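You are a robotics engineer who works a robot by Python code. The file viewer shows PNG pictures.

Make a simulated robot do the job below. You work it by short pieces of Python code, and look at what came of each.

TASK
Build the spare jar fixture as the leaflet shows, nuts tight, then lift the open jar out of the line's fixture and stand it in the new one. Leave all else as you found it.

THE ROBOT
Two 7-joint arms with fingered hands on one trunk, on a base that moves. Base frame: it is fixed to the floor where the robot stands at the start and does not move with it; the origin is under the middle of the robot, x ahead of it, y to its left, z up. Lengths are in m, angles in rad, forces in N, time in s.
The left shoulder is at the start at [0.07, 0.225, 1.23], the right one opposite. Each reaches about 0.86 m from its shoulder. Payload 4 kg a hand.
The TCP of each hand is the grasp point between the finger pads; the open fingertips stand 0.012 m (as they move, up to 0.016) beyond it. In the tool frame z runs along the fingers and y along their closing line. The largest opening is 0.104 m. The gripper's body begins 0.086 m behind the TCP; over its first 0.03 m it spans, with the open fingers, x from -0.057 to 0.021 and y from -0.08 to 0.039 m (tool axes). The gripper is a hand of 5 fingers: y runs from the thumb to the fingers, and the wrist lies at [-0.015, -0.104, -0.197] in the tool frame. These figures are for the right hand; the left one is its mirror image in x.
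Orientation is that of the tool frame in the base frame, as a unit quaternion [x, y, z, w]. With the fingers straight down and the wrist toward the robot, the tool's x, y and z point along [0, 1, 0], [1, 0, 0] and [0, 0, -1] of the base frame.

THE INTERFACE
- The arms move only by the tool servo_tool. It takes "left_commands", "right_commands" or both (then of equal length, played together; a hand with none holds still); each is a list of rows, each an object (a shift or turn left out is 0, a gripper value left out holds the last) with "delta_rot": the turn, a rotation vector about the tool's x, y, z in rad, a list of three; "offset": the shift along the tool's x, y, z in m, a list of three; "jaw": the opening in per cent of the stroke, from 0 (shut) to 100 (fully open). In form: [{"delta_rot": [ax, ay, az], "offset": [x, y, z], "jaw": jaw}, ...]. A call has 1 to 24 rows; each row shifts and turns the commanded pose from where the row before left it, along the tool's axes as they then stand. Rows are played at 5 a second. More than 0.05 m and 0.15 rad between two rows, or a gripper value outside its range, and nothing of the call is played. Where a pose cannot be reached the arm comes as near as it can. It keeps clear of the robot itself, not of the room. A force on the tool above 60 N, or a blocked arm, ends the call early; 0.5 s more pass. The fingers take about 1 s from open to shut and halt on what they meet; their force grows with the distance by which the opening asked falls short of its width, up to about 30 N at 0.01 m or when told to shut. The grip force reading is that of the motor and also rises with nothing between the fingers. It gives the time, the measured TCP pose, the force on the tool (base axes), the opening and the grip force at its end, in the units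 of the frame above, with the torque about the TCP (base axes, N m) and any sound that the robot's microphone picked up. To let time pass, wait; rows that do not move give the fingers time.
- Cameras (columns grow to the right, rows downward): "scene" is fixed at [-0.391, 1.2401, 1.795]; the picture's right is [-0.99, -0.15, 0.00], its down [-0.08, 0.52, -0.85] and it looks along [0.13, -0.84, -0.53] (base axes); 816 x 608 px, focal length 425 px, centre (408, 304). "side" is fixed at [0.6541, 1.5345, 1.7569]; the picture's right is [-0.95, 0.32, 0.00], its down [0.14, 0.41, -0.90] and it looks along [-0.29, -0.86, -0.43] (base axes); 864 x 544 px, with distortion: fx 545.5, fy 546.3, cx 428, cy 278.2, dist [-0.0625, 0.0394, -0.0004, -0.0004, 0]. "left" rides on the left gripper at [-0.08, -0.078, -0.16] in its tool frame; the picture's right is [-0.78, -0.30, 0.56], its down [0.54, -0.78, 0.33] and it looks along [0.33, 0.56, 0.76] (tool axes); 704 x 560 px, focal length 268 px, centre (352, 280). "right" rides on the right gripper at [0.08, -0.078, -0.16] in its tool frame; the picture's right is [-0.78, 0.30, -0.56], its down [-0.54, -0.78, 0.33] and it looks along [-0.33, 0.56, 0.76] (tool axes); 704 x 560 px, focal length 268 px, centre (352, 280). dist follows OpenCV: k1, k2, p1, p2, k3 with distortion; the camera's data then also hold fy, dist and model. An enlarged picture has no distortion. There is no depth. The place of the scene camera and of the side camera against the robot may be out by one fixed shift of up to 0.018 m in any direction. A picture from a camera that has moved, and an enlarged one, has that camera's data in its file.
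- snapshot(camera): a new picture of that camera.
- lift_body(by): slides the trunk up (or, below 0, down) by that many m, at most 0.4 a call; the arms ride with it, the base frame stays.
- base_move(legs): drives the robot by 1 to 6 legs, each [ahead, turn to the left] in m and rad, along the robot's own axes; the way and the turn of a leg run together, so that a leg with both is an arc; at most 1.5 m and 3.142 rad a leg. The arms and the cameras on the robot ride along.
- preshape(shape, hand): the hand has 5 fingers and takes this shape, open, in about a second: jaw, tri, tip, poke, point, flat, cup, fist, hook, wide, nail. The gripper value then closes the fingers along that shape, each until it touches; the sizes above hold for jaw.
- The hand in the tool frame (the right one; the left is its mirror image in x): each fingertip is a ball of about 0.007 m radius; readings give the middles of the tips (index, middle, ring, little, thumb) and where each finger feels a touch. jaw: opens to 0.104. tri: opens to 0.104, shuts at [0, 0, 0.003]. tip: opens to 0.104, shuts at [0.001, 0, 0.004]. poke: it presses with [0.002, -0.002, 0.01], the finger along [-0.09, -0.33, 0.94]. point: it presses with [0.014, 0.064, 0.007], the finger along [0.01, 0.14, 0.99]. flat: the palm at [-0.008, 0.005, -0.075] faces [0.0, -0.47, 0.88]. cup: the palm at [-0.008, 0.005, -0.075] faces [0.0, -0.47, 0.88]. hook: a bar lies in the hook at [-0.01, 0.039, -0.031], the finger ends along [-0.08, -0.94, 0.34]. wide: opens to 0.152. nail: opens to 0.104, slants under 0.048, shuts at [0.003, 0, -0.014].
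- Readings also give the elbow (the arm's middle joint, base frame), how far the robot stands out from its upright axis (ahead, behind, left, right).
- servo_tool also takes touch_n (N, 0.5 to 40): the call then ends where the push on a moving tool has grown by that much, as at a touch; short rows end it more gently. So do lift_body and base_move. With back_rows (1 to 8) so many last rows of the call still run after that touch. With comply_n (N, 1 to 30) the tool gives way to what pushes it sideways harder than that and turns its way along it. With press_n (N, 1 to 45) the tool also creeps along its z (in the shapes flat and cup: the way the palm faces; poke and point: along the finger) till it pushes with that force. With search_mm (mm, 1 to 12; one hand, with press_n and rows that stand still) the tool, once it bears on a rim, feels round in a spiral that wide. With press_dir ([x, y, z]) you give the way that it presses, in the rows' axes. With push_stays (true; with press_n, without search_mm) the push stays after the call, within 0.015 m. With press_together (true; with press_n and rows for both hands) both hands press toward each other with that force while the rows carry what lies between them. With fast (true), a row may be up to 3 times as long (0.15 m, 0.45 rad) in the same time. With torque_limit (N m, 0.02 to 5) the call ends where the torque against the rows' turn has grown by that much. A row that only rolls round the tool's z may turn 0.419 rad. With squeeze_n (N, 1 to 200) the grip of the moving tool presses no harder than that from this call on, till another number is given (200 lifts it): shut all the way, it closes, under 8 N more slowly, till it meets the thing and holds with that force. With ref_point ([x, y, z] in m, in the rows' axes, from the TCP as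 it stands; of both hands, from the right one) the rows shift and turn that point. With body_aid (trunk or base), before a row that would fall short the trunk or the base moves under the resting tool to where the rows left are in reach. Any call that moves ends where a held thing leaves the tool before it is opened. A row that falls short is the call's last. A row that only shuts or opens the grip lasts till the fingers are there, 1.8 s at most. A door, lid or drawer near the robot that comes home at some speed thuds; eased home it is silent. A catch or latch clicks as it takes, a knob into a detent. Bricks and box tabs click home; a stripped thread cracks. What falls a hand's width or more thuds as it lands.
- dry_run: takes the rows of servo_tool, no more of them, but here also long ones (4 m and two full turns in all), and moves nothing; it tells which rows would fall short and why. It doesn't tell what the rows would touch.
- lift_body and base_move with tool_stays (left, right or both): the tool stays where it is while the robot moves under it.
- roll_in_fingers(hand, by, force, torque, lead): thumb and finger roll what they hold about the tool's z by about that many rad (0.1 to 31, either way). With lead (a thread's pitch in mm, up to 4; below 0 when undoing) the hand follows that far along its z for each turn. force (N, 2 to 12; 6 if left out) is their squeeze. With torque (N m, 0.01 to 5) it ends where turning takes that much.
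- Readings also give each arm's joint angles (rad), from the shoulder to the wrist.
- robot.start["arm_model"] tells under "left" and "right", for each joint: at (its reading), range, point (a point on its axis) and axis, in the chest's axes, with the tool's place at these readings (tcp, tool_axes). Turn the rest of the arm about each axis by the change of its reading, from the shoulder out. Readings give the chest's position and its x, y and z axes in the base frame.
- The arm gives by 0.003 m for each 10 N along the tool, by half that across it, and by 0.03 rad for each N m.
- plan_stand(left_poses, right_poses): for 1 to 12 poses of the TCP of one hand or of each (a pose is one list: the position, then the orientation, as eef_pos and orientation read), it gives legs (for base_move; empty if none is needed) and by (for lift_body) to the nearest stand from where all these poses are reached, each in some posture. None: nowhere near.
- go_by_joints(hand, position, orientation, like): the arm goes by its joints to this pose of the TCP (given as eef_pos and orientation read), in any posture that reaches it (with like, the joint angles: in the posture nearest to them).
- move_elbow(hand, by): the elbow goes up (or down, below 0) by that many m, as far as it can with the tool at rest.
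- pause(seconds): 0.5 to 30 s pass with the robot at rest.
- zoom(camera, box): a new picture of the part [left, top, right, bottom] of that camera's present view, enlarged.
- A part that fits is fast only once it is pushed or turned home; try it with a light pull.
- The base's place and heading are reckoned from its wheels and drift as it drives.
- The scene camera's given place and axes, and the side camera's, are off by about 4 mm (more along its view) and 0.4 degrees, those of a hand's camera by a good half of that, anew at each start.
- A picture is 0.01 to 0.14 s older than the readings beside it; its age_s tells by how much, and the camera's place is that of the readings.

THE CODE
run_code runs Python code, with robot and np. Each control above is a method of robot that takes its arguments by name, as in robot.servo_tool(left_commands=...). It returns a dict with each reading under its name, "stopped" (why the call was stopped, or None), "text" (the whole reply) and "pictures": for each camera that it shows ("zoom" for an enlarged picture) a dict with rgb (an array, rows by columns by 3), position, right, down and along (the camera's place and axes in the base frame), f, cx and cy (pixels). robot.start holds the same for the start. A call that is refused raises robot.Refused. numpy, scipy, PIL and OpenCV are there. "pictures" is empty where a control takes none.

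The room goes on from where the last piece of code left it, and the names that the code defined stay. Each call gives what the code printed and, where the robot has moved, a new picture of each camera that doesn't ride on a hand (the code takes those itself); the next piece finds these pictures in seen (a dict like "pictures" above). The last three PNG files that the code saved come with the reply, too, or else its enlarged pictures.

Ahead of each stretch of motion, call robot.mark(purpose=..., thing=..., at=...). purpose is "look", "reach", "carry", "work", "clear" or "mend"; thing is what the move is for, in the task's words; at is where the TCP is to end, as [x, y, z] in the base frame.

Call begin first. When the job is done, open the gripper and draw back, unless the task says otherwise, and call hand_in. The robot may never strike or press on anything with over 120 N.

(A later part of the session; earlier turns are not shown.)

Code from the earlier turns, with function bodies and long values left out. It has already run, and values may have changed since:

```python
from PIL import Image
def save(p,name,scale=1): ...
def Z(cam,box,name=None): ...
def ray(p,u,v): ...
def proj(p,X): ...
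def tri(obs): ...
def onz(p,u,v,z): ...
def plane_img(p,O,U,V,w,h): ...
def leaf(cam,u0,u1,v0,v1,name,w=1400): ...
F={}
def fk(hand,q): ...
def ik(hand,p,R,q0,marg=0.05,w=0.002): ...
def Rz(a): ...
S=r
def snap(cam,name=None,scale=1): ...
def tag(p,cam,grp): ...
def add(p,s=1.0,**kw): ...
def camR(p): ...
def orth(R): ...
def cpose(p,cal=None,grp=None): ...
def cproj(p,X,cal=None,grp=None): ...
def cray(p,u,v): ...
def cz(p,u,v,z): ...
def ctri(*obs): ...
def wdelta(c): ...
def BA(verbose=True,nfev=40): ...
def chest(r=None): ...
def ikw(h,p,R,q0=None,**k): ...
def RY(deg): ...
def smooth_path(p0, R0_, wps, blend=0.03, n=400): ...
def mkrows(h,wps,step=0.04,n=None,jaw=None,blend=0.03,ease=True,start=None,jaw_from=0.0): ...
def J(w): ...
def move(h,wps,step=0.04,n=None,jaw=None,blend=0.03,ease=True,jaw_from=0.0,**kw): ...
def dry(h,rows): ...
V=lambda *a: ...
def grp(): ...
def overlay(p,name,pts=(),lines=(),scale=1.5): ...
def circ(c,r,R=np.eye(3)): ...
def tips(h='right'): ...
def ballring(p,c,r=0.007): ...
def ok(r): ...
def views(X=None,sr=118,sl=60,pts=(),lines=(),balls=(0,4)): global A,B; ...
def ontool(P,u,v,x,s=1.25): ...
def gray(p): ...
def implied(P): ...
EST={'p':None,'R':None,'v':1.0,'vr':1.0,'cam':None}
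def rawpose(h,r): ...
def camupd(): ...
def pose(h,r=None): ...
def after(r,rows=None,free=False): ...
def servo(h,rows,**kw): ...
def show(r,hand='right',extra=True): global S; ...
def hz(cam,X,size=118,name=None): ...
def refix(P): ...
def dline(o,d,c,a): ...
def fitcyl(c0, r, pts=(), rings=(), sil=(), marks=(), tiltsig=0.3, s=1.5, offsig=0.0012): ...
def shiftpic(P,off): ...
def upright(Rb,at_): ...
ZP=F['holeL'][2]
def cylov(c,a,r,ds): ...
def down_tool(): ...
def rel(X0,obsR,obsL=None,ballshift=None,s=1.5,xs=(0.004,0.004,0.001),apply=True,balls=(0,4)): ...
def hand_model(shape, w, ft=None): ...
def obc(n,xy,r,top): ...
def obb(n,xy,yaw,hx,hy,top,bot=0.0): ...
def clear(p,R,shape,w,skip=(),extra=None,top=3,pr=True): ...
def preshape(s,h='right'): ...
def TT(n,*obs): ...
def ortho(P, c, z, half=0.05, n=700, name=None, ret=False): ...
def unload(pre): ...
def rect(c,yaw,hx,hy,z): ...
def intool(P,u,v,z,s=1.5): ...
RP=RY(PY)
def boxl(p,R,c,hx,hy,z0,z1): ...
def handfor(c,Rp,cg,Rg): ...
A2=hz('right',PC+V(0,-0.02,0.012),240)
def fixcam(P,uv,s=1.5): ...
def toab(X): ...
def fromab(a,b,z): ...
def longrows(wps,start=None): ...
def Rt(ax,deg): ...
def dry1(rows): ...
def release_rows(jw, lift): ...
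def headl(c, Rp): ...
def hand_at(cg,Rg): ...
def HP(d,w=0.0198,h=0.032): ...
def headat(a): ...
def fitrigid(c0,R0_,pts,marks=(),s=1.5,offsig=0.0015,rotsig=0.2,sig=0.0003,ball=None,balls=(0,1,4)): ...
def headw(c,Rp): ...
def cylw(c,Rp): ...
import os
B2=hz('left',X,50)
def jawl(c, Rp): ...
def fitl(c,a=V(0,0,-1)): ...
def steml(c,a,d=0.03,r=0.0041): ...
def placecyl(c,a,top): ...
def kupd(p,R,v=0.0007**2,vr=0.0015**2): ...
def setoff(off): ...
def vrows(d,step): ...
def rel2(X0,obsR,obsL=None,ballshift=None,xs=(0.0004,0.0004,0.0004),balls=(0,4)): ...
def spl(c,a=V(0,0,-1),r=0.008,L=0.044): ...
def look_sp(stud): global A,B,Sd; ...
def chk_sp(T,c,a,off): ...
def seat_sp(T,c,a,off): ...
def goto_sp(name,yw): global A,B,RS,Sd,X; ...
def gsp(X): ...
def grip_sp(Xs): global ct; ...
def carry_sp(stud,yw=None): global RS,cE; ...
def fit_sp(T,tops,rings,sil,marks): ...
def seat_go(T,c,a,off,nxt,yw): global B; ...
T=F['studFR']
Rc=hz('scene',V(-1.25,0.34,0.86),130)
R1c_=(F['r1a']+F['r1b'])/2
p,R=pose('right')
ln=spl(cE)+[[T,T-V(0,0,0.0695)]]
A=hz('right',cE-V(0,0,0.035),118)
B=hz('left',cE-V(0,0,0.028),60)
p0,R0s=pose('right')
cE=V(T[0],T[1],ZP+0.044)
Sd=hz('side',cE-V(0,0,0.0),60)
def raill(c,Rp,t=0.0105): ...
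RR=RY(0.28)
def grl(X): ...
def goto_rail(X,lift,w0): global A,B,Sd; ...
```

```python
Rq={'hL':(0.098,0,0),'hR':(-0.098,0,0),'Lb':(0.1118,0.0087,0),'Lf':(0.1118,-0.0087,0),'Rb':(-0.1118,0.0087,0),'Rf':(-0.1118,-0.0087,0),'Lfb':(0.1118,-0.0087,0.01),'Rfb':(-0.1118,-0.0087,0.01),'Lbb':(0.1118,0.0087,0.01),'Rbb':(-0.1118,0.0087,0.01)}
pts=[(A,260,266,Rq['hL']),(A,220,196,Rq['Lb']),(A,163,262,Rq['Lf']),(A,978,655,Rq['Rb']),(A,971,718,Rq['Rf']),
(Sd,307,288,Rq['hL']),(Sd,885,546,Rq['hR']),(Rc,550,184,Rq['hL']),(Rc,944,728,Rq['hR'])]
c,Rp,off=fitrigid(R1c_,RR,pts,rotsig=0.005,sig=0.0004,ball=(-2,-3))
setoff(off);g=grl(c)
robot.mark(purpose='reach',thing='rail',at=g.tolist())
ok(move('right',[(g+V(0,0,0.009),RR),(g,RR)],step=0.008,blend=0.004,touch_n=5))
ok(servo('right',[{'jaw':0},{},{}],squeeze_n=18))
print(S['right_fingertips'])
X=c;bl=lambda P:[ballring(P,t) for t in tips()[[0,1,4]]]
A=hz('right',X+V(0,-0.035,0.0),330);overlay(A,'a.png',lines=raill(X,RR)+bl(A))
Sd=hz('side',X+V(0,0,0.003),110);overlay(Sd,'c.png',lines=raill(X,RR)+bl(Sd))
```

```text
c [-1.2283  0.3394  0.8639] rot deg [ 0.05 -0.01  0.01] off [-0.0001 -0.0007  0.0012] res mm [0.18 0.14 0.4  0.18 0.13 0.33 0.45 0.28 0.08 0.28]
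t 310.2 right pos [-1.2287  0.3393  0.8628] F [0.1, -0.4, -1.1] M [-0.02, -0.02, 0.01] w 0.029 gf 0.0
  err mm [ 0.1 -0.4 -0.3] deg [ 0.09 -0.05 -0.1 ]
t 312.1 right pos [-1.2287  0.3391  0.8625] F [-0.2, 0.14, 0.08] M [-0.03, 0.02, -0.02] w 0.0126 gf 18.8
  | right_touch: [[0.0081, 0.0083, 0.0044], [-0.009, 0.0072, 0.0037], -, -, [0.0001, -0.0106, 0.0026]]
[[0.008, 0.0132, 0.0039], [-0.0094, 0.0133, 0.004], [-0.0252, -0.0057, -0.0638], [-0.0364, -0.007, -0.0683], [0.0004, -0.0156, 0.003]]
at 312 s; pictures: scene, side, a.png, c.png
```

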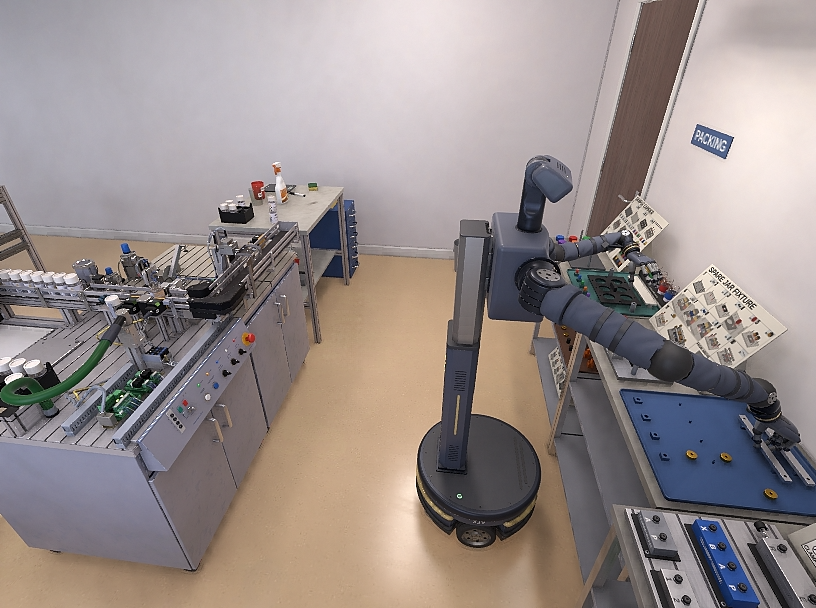

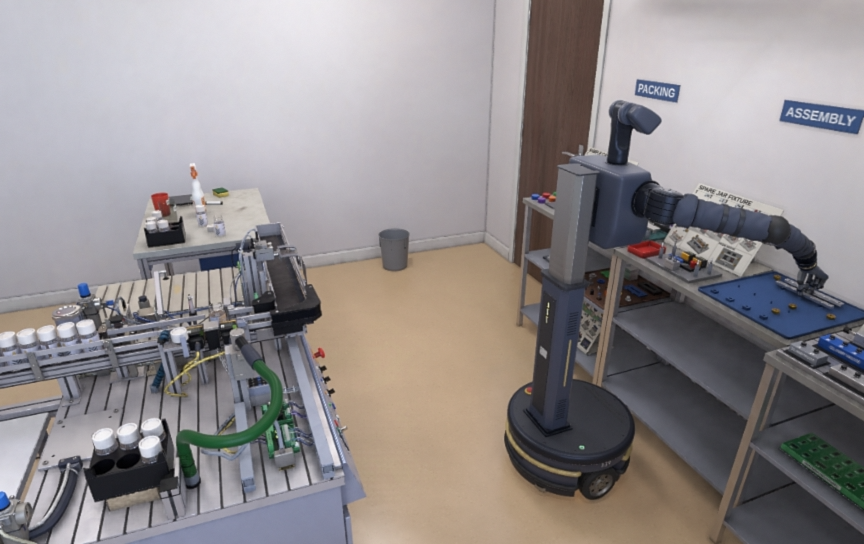

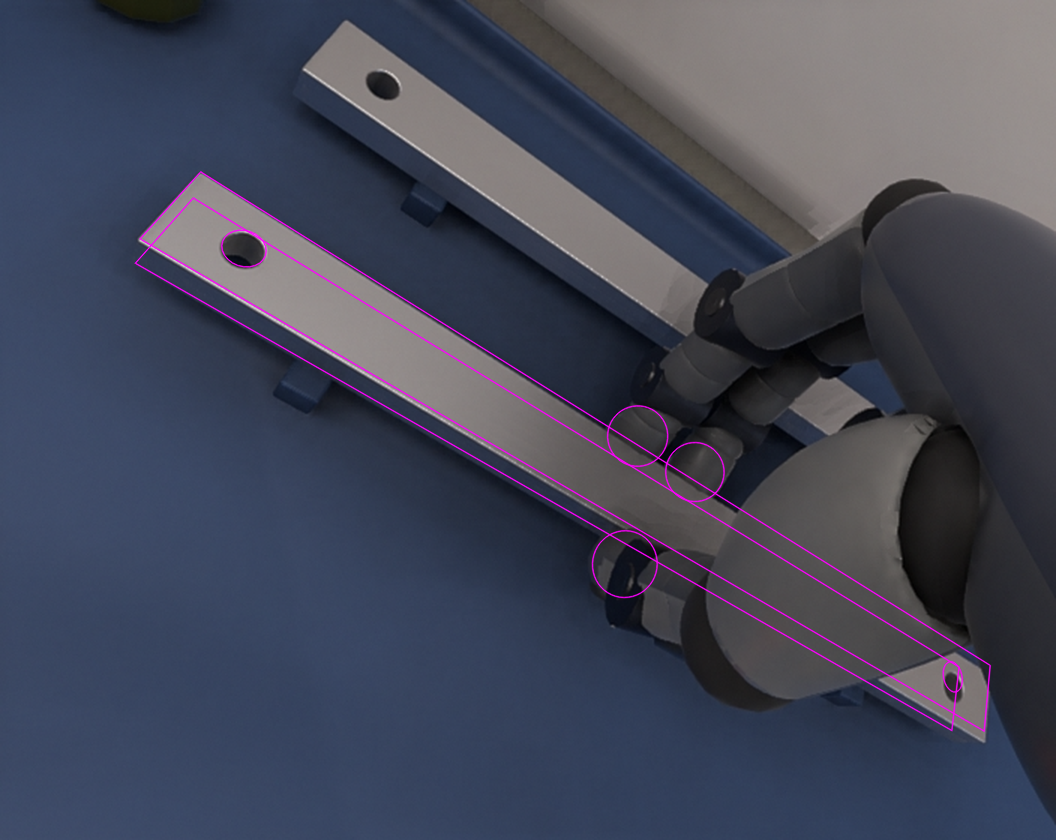

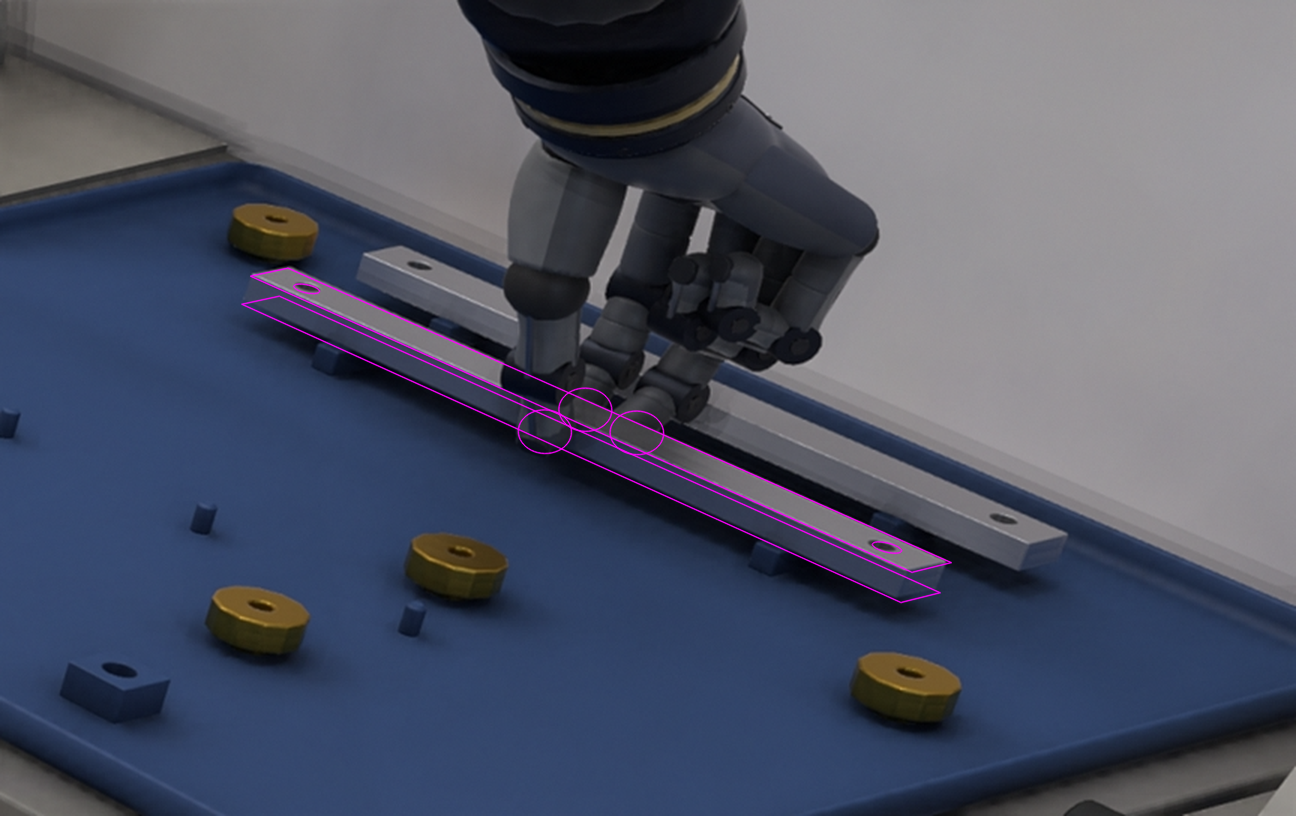

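```python
p,R=pose('right');ct=R.T@(c-p);Rin=R.T@RR
def carry_rail(sL,sR):
    global cE,RE
    p,R=pose('right');TM=(F[sL]+F[sR])/2
    ph,Rh=hand_at(TM+V(0,0,0.016),RP)
    rows=mkrows('right',[(p+V(0,0,0.05),R),(V(-1.10,0.315,0.965),Rh),(V(ph[0]-0.005,0.2,0.972),Rh),(ph+V(0,0.015,0.028),Rh),(ph,Rh)],0.035)
    t=robot.dry_run(right_commands=rows[:24])['text'].split('\n')[0];print(len(rows),t[:200]);assert t.startswith('every')
    robot.mark(purpose='carry',thing='rail',at=ph.tolist())
    ok(servo('right',rows));p,R=pose('right');print((p-ph)*1000)
    cE=p+R@ct;RE=R@Rin;look_rail(sL,sR)
def look_rail(sL,sR):
    global A,A2,B,B2,Sd,Sd2
    ln=raill(cE,RE,0.01)+[[F[k],F[k]-V(0,0,0.0255)] for k in (sL,sR)]
    A=hz('right',F[sL]+V(0,0,0.003),118);A2=hz('right',F[sR]+V(0,0,0.008),80)
    B=hz('left',F[sL]+V(0,0,0.003),70);B2=hz('left',F[sR]+V(0,0,0.003),45)
    Sd=hz('side',F[sL]+V(0,0,0.003),30);Sd2=hz('side',F[sR]+V(0,0,0.003),30)
    for n,(P1,P2) in zip('abc',[(A,A2),(B,B2),(Sd,Sd2)]): pair(P1,P2,n+'.png',ln,[F[sL],F[sR]])
def pair(P1,P2,name,ln,pts=(),off=np.zeros(3)):
    ims=[]
    for P in (P1,P2):
        o=off if P['cam']=='right' else 0
        overlay(P,'t.png',lines=[np.array(l)-o for l in ln],pts=[x-o for x in pts],scale=1);ims.append(Image.open('t.png').copy())
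    im=Image.new('RGB',(ims[0].width*2,ims[0].height));im.paste(ims[0],(0,0));im.paste(ims[1],(ims[0].width,0));os.remove('t.png');im.save(name)
carry_rail('studBL','studBR')
```

```text
19 every row is in reach
t 316.2 right pos [-1.0398 -0.0284  0.9408] F [-0.1, 0.3, -1.0] M [0.02, -0.02, 0.01] w 0.0125 gf 18.2
  | right_touch: [[0.0074, 0.0081, 0.0036], [-0.0092, 0.008, 0.0034], -, -, [-0.0006, -0.0099, 0.003]]
[ 0.0972 -0.4982 -0.1126]
at 316 s; pictures: scene, side, a.png, b.png, c.png
```

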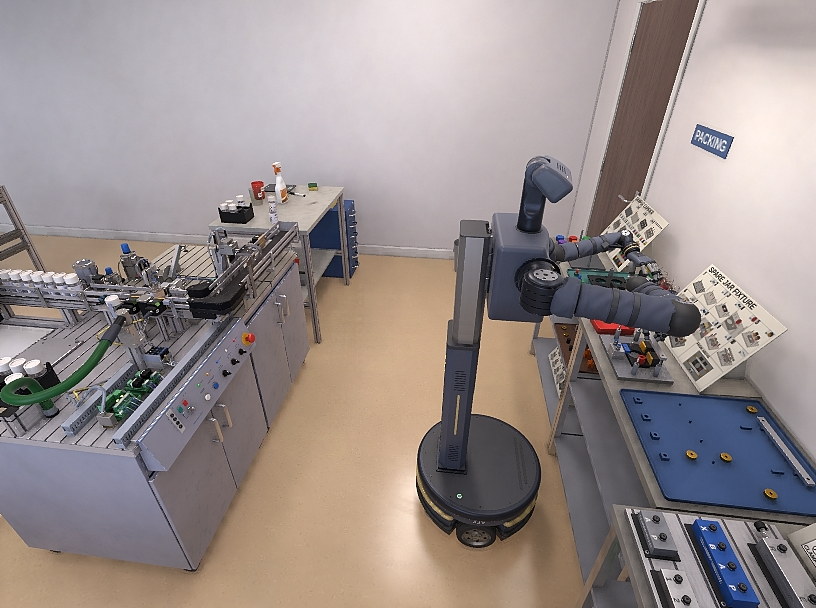

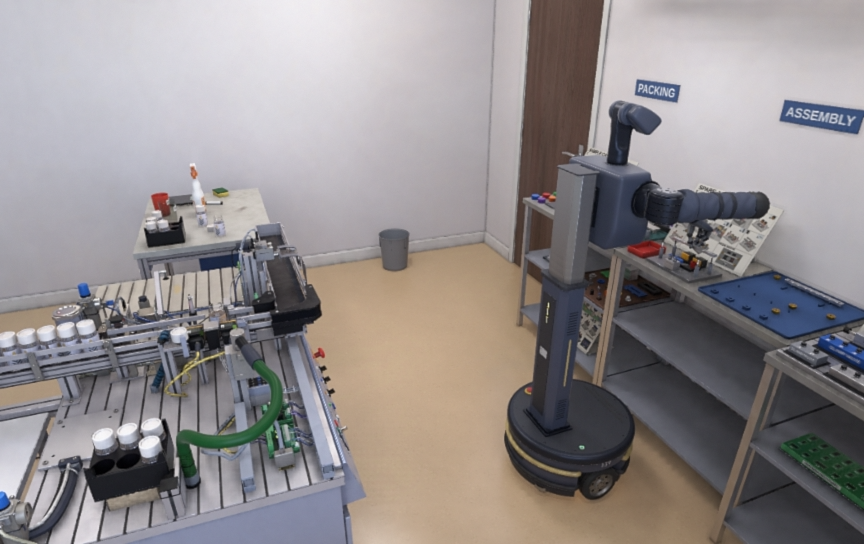

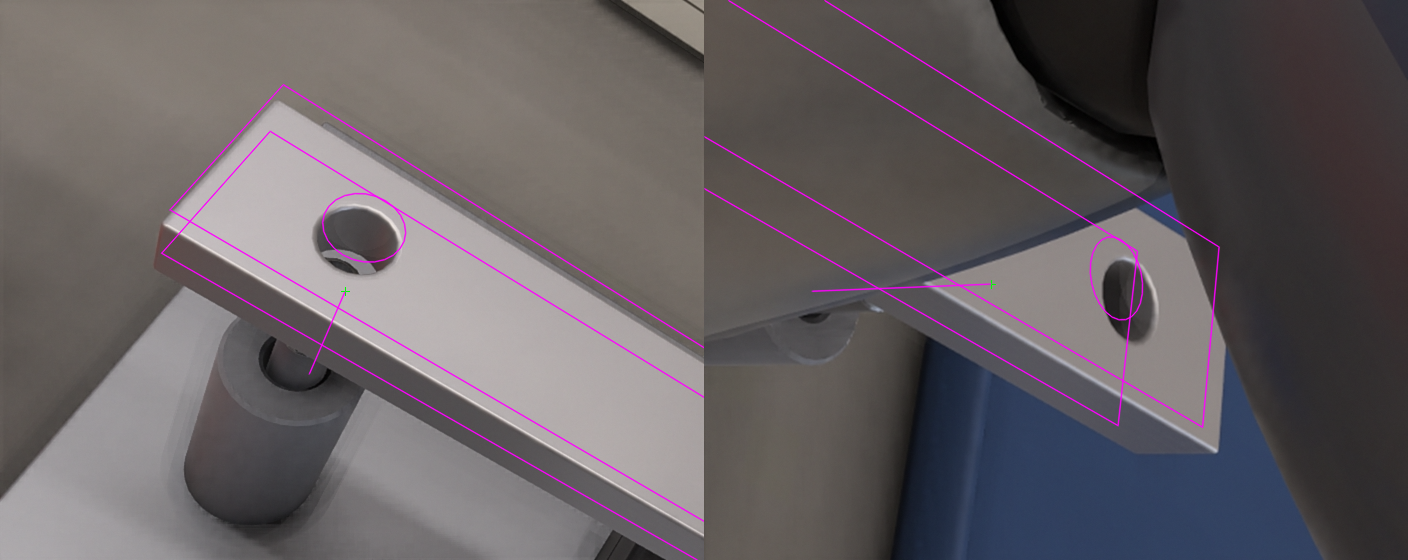

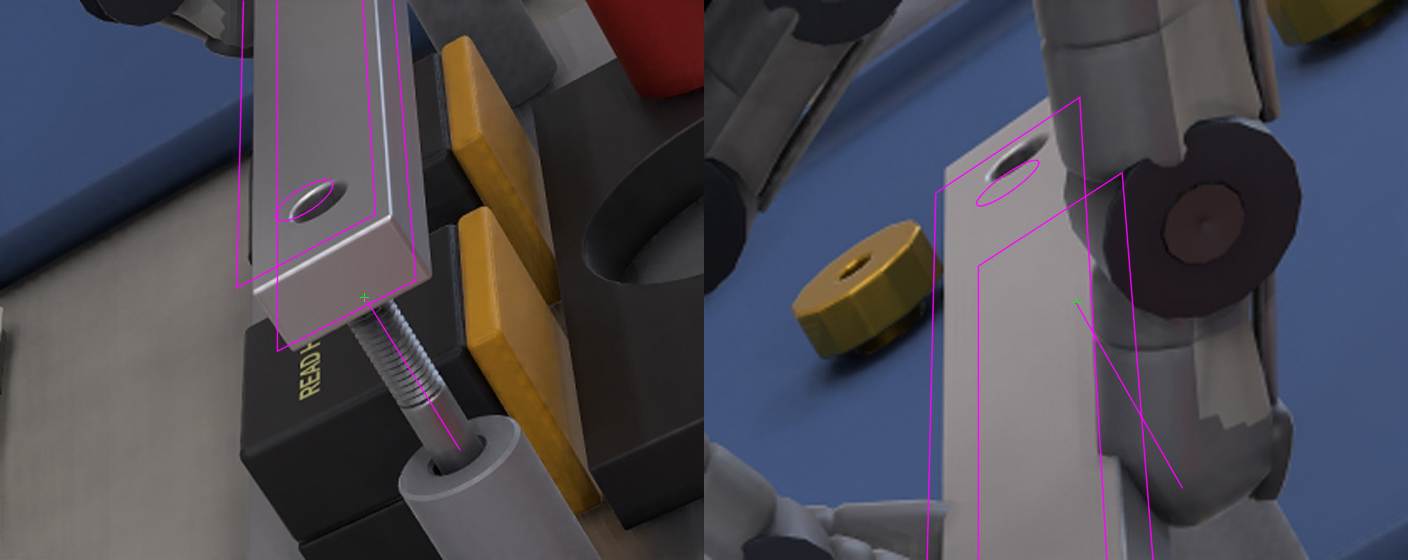

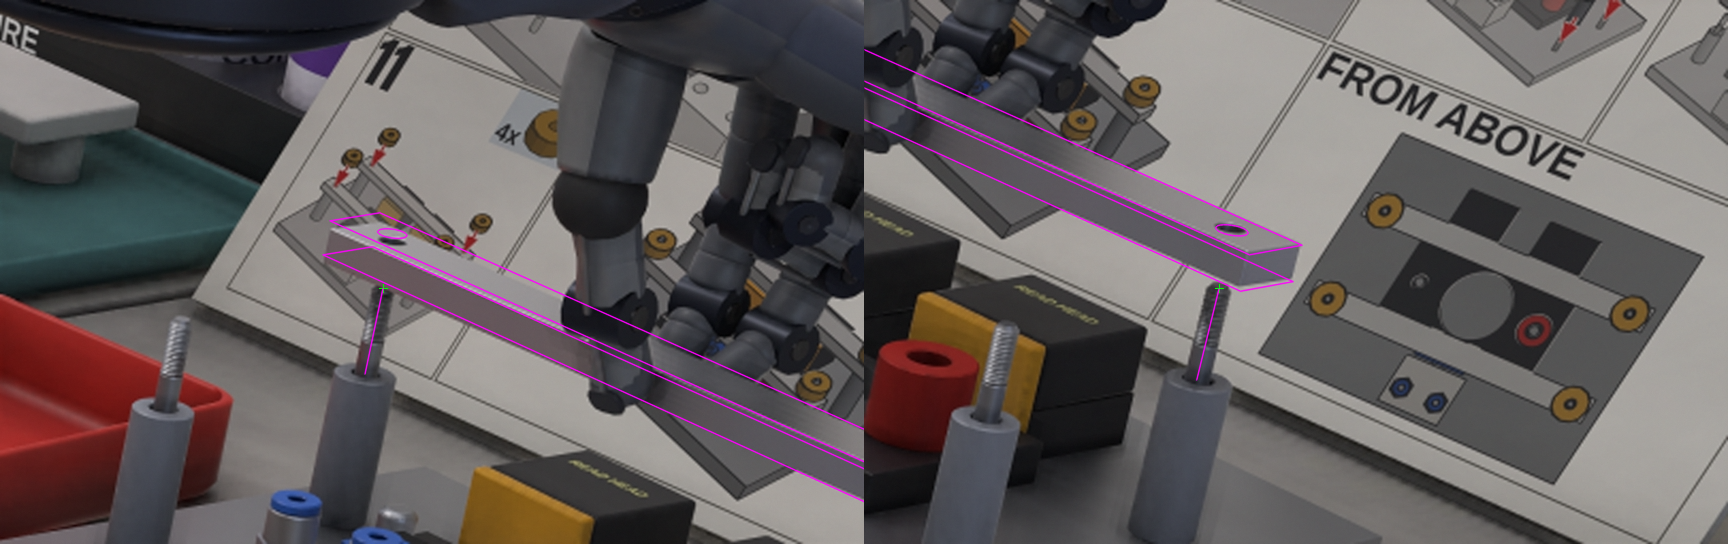

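```python
sL,sR='studBL','studBR'
pts=[(A,356,239,Rq['hL']),(A,278,99,Rq['Lb']),(A,163,223,Rq['Lf']),(A,154,268,Rq['Lfb']),(A2,426,300,Rq['hR']),(A2,513,452,Rq['Rf']),(A2,433,453,Rq['Rfb']),
(B,318,201,Rq['hL']),(B,254,292,Rq['Lb']),(B,392,218,Rq['Lf']),(B,432,277,Rq['Lfb']),(B,293,352,Rq['Lbb']),(B2,313,157,Rq['hR']),(B2,242,168,Rq['Rb']),
(Sd,393,241,Rq['hL']),(Sd2,368,229,Rq['hR']),(Sd2,435,246,Rq['Rb']),(Sd2,383,255,Rq['Rf']),(Sd2,376,290,Rq['Rfb'])]
c,Rp,off=fitrigid(cE,RP,pts,marks=[(A,294,363,F[sL]-V(0,0,0.0255))],s=1)
def chk_rail(c,Rp,off):
    for k,h in ((sL,'hL'),(sR,'hR')): print(k,((c+Rp@(V(*Rq[h])+V(0,0,0.01))-F[k])*1000).round(1))
    ln=raill(c,Rp,0.01)+sum([steml(F[k],V(0,0,-1),0.0255,0.008)+steml(F[k],V(0,0,-1),0.0255,0.003) for k in (sL,sR)],[])
    for n,(P1,P2) in zip('abc',[(A,A2),(B,B2),(Sd,Sd2)]): pair(P1,P2,n+'.png',ln,[F[sL],F[sR]],off)
chk_rail(c,Rp,off)
```

```text
c [-1.0379 -0.0264  0.9417] rot deg [ 0.87 -0.87 -0.28] off [-0.0001  0.0016 -0.0009] res mm [0.12 0.17 0.1  0.11 0.08 0.21 0.28 0.09 0.26 0.34 0.37 0.12 0.47 0.33 0.31 0.28 0.62 0.6  0.05 0.28]
studBL [1.3 1.2 4. ]
studBR [2.3 1.5 7. ]
at 316 s; pictures: a.png, b.png, c.png
```

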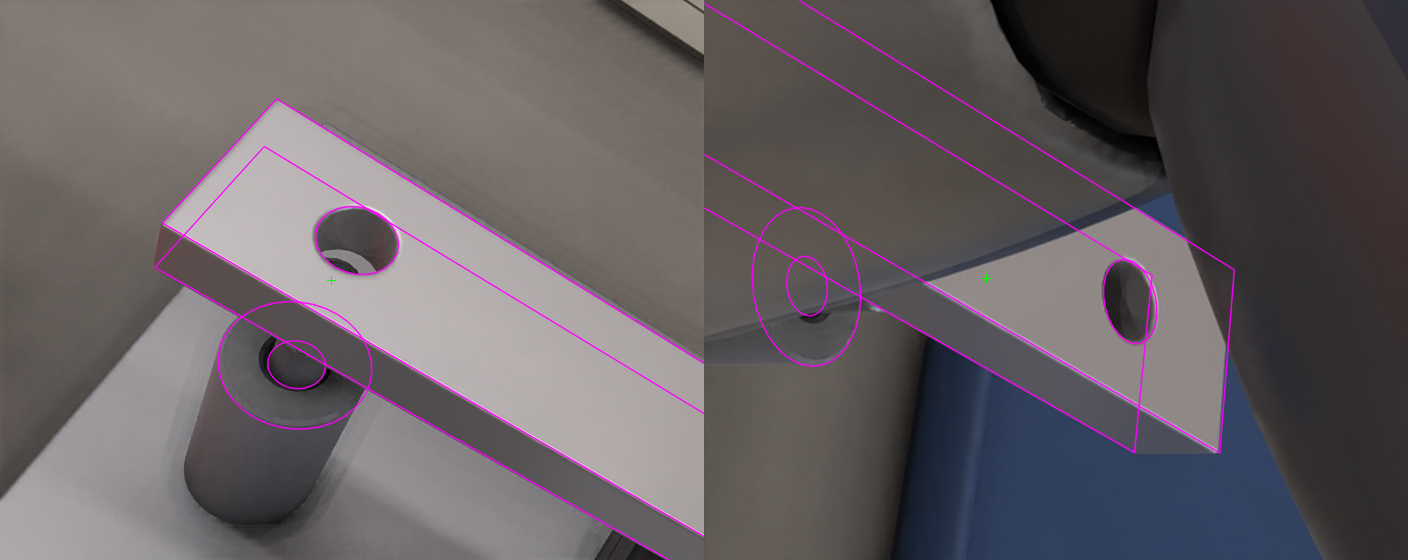

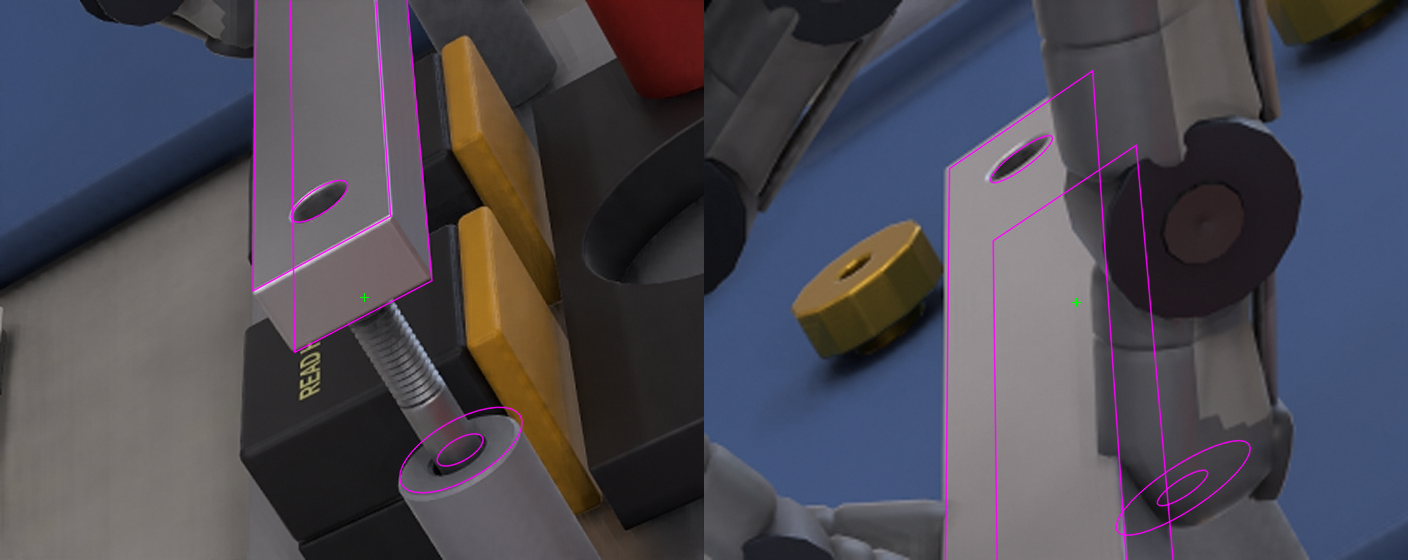

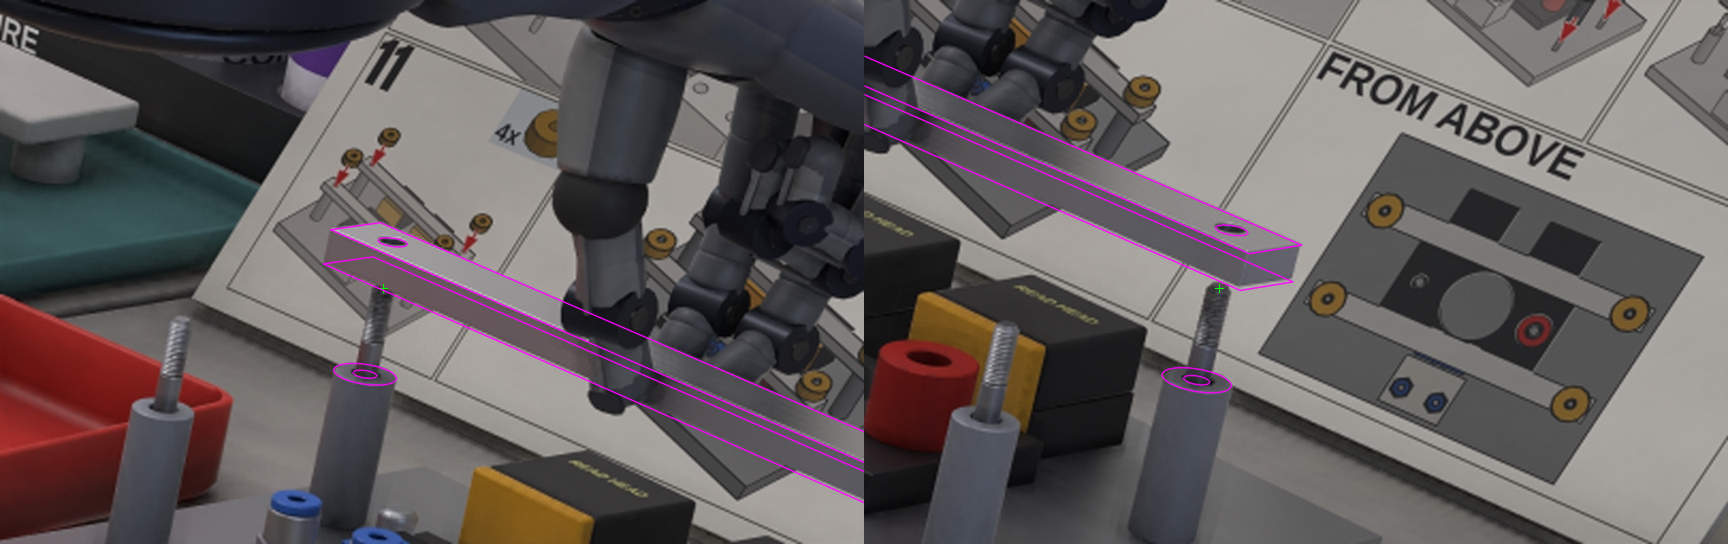

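```python
def start_rail(c,Rp,off):
    global cE,RE,pgR
    setoff(off);TM=(F[sL]+F[sR])/2
    pg,Rg=handfor(c,Rp,TM+V(0,0,0.01),RP);pgR=pg
    robot.mark(purpose='work',thing='rail',at=(pg-V(0,0,0.0255)).tolist())
    rows=mkrows('right',[(pg+V(0,0,0.002),Rg)],n=3)+[{'offset':(Rg.T@V(0,0,-0.002)).tolist()}]*4
    r=servo('right',rows,touch_n=2.5)
    dz=pose('right')[0][2]-pg[2];print('depth mm',round(-dz*1000,1))
    cE=TM+V(0,0,0.01+dz);RE=RP;look_rail(sL,sR)
start_rail(c,Rp,off)
```

```text
t 318.0 right pos [-1.0416 -0.0278  0.9288] F [-0.7, 0.0, -1.2] M [0.0, -0.01, 0.02] w 0.0125 gf 18.2
  | right_touch: [[0.0081, 0.0075, 0.0042], [-0.0083, 0.0079, 0.0038], -, -, [0.0001, -0.0105, 0.0027]]
depth mm 5.7
at 318 s; pictures: scene, side, a.png, b.png, c.png
```

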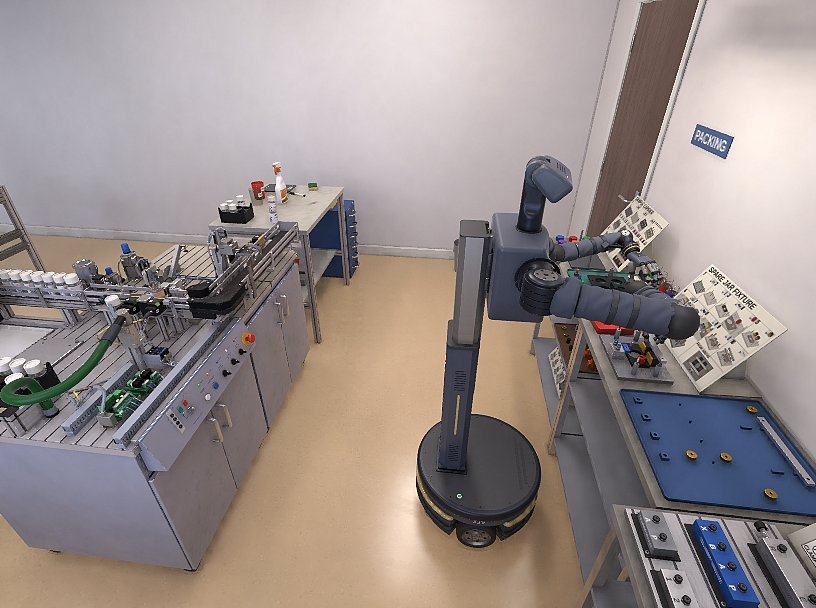

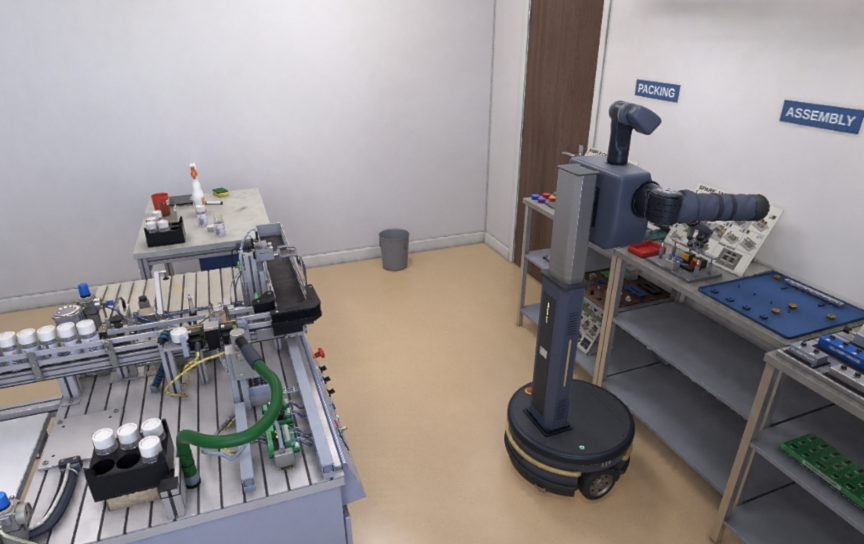

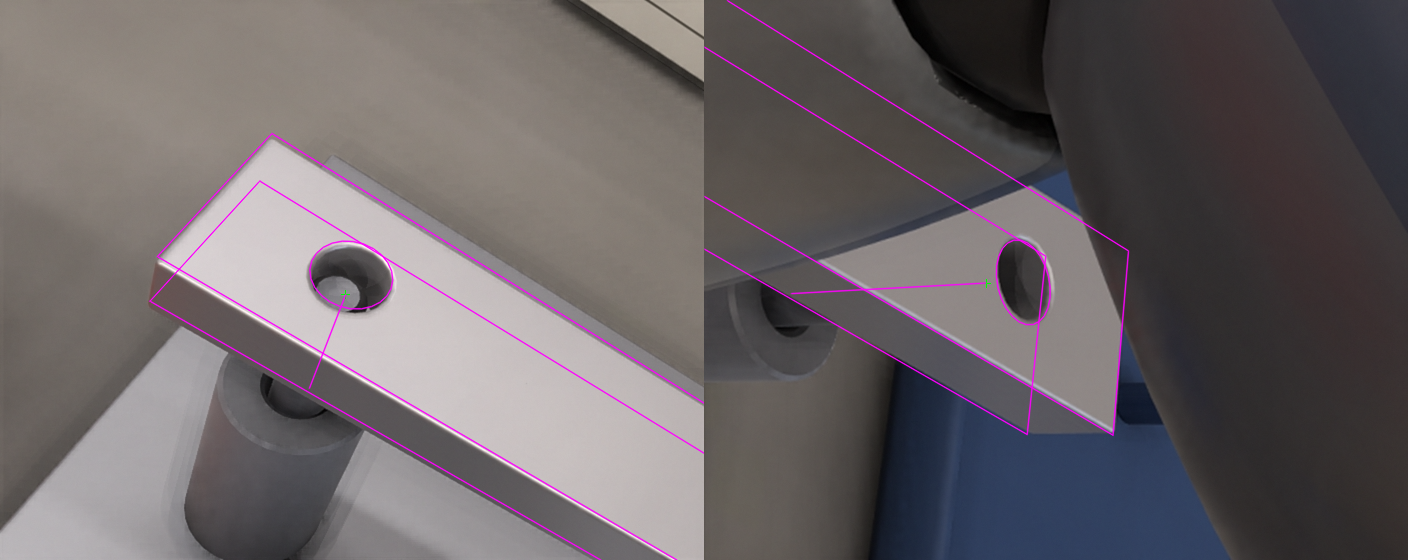

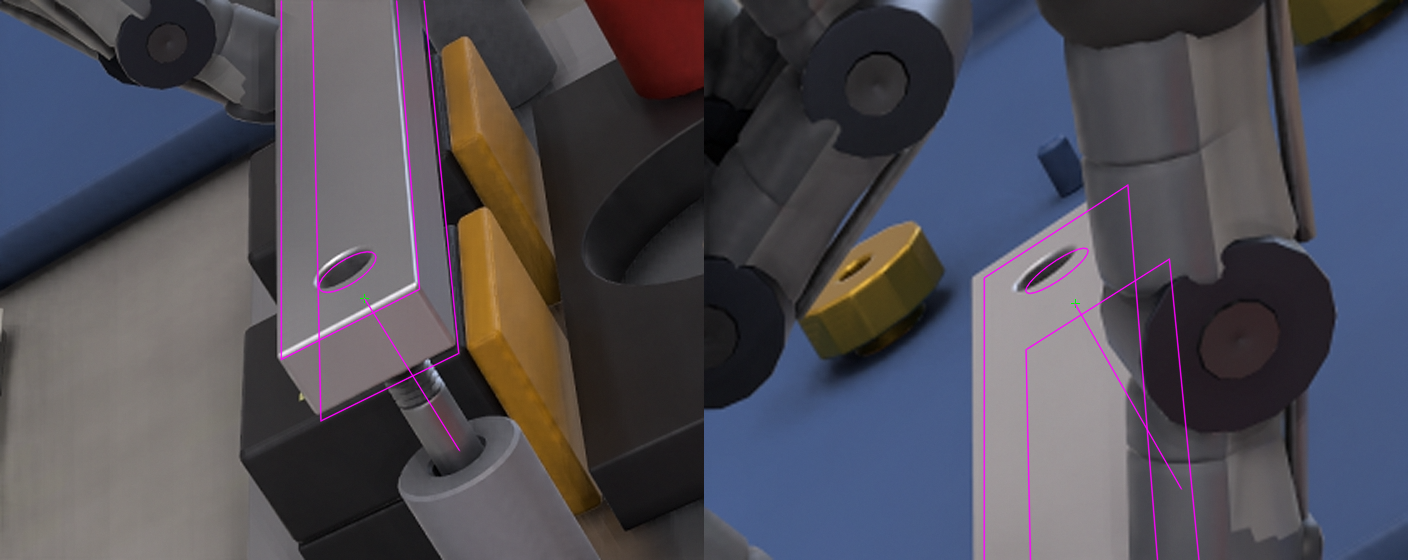

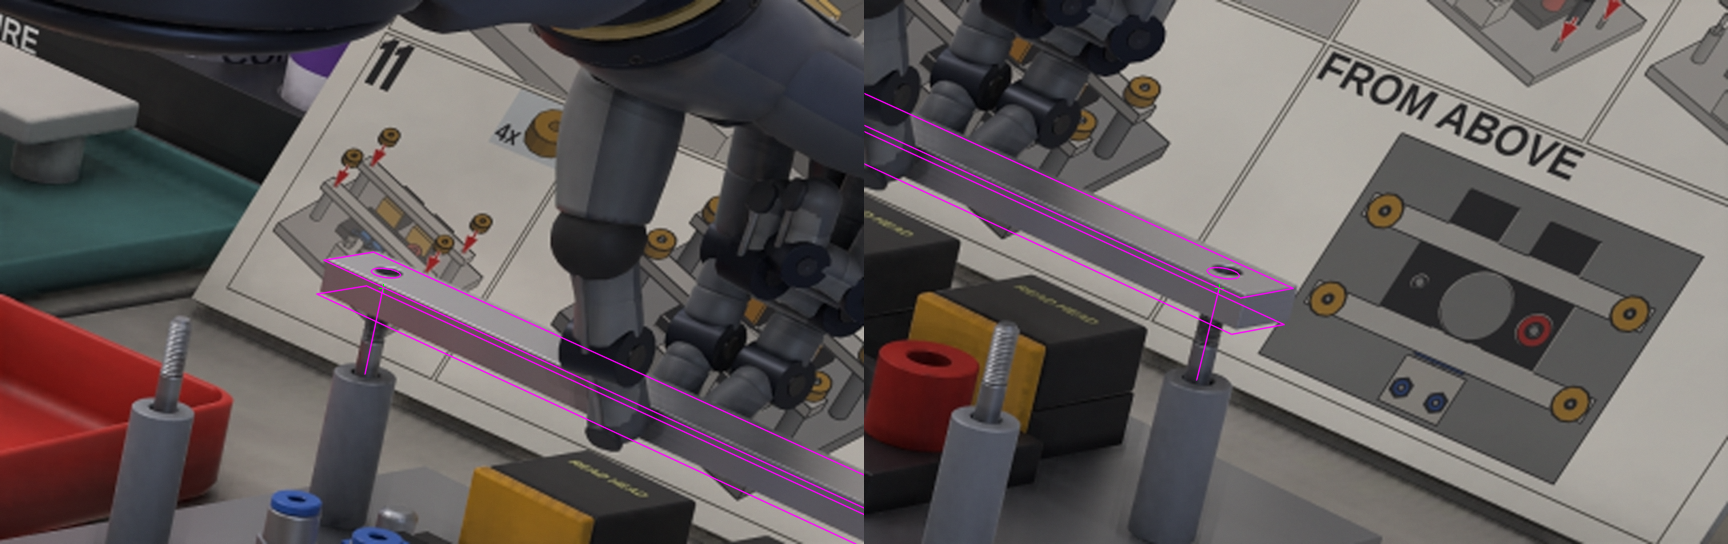

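```python
def finish_rail(dx=0,dyaw=0,dy=0):
    global cE,RE
    p,R=pose('right')
    rows=vrows(V(0,0,-0.0245),0.0035)
    rows[0]['offset']=(np.array(rows[0]['offset'])+R.T@V(dx,dy,0)).tolist();rows[0]['delta_rot']=(R.T@V(0,0,np.radians(dyaw))).tolist()
    r=servo('right',rows,touch_n=6)
    dz=pose('right')[0][2]-pgR[2];print('depth mm',round(-dz*1000,1))
    TM=(F[sL]+F[sR])/2;cE=V(TM[0],TM[1],ZP+0.054);RE=RP;look_rail(sL,sR)
finish_rail(0.0003,-0.15)
```

```text
t 319.7 right pos [-1.0416 -0.0276  0.9059] F [0.8, 0.1, 3.6] M [-0.02, 0.02, -0.02] w 0.0125 gf 18.6
  | right_touch: [[0.0074, 0.0081, 0.0035], [-0.0092, 0.0079, 0.0038], -, -, [-0.0004, -0.0109, 0.0024]]
depth mm 28.5
at 320 s; pictures: scene, side, a.png, b.png, c.png
```

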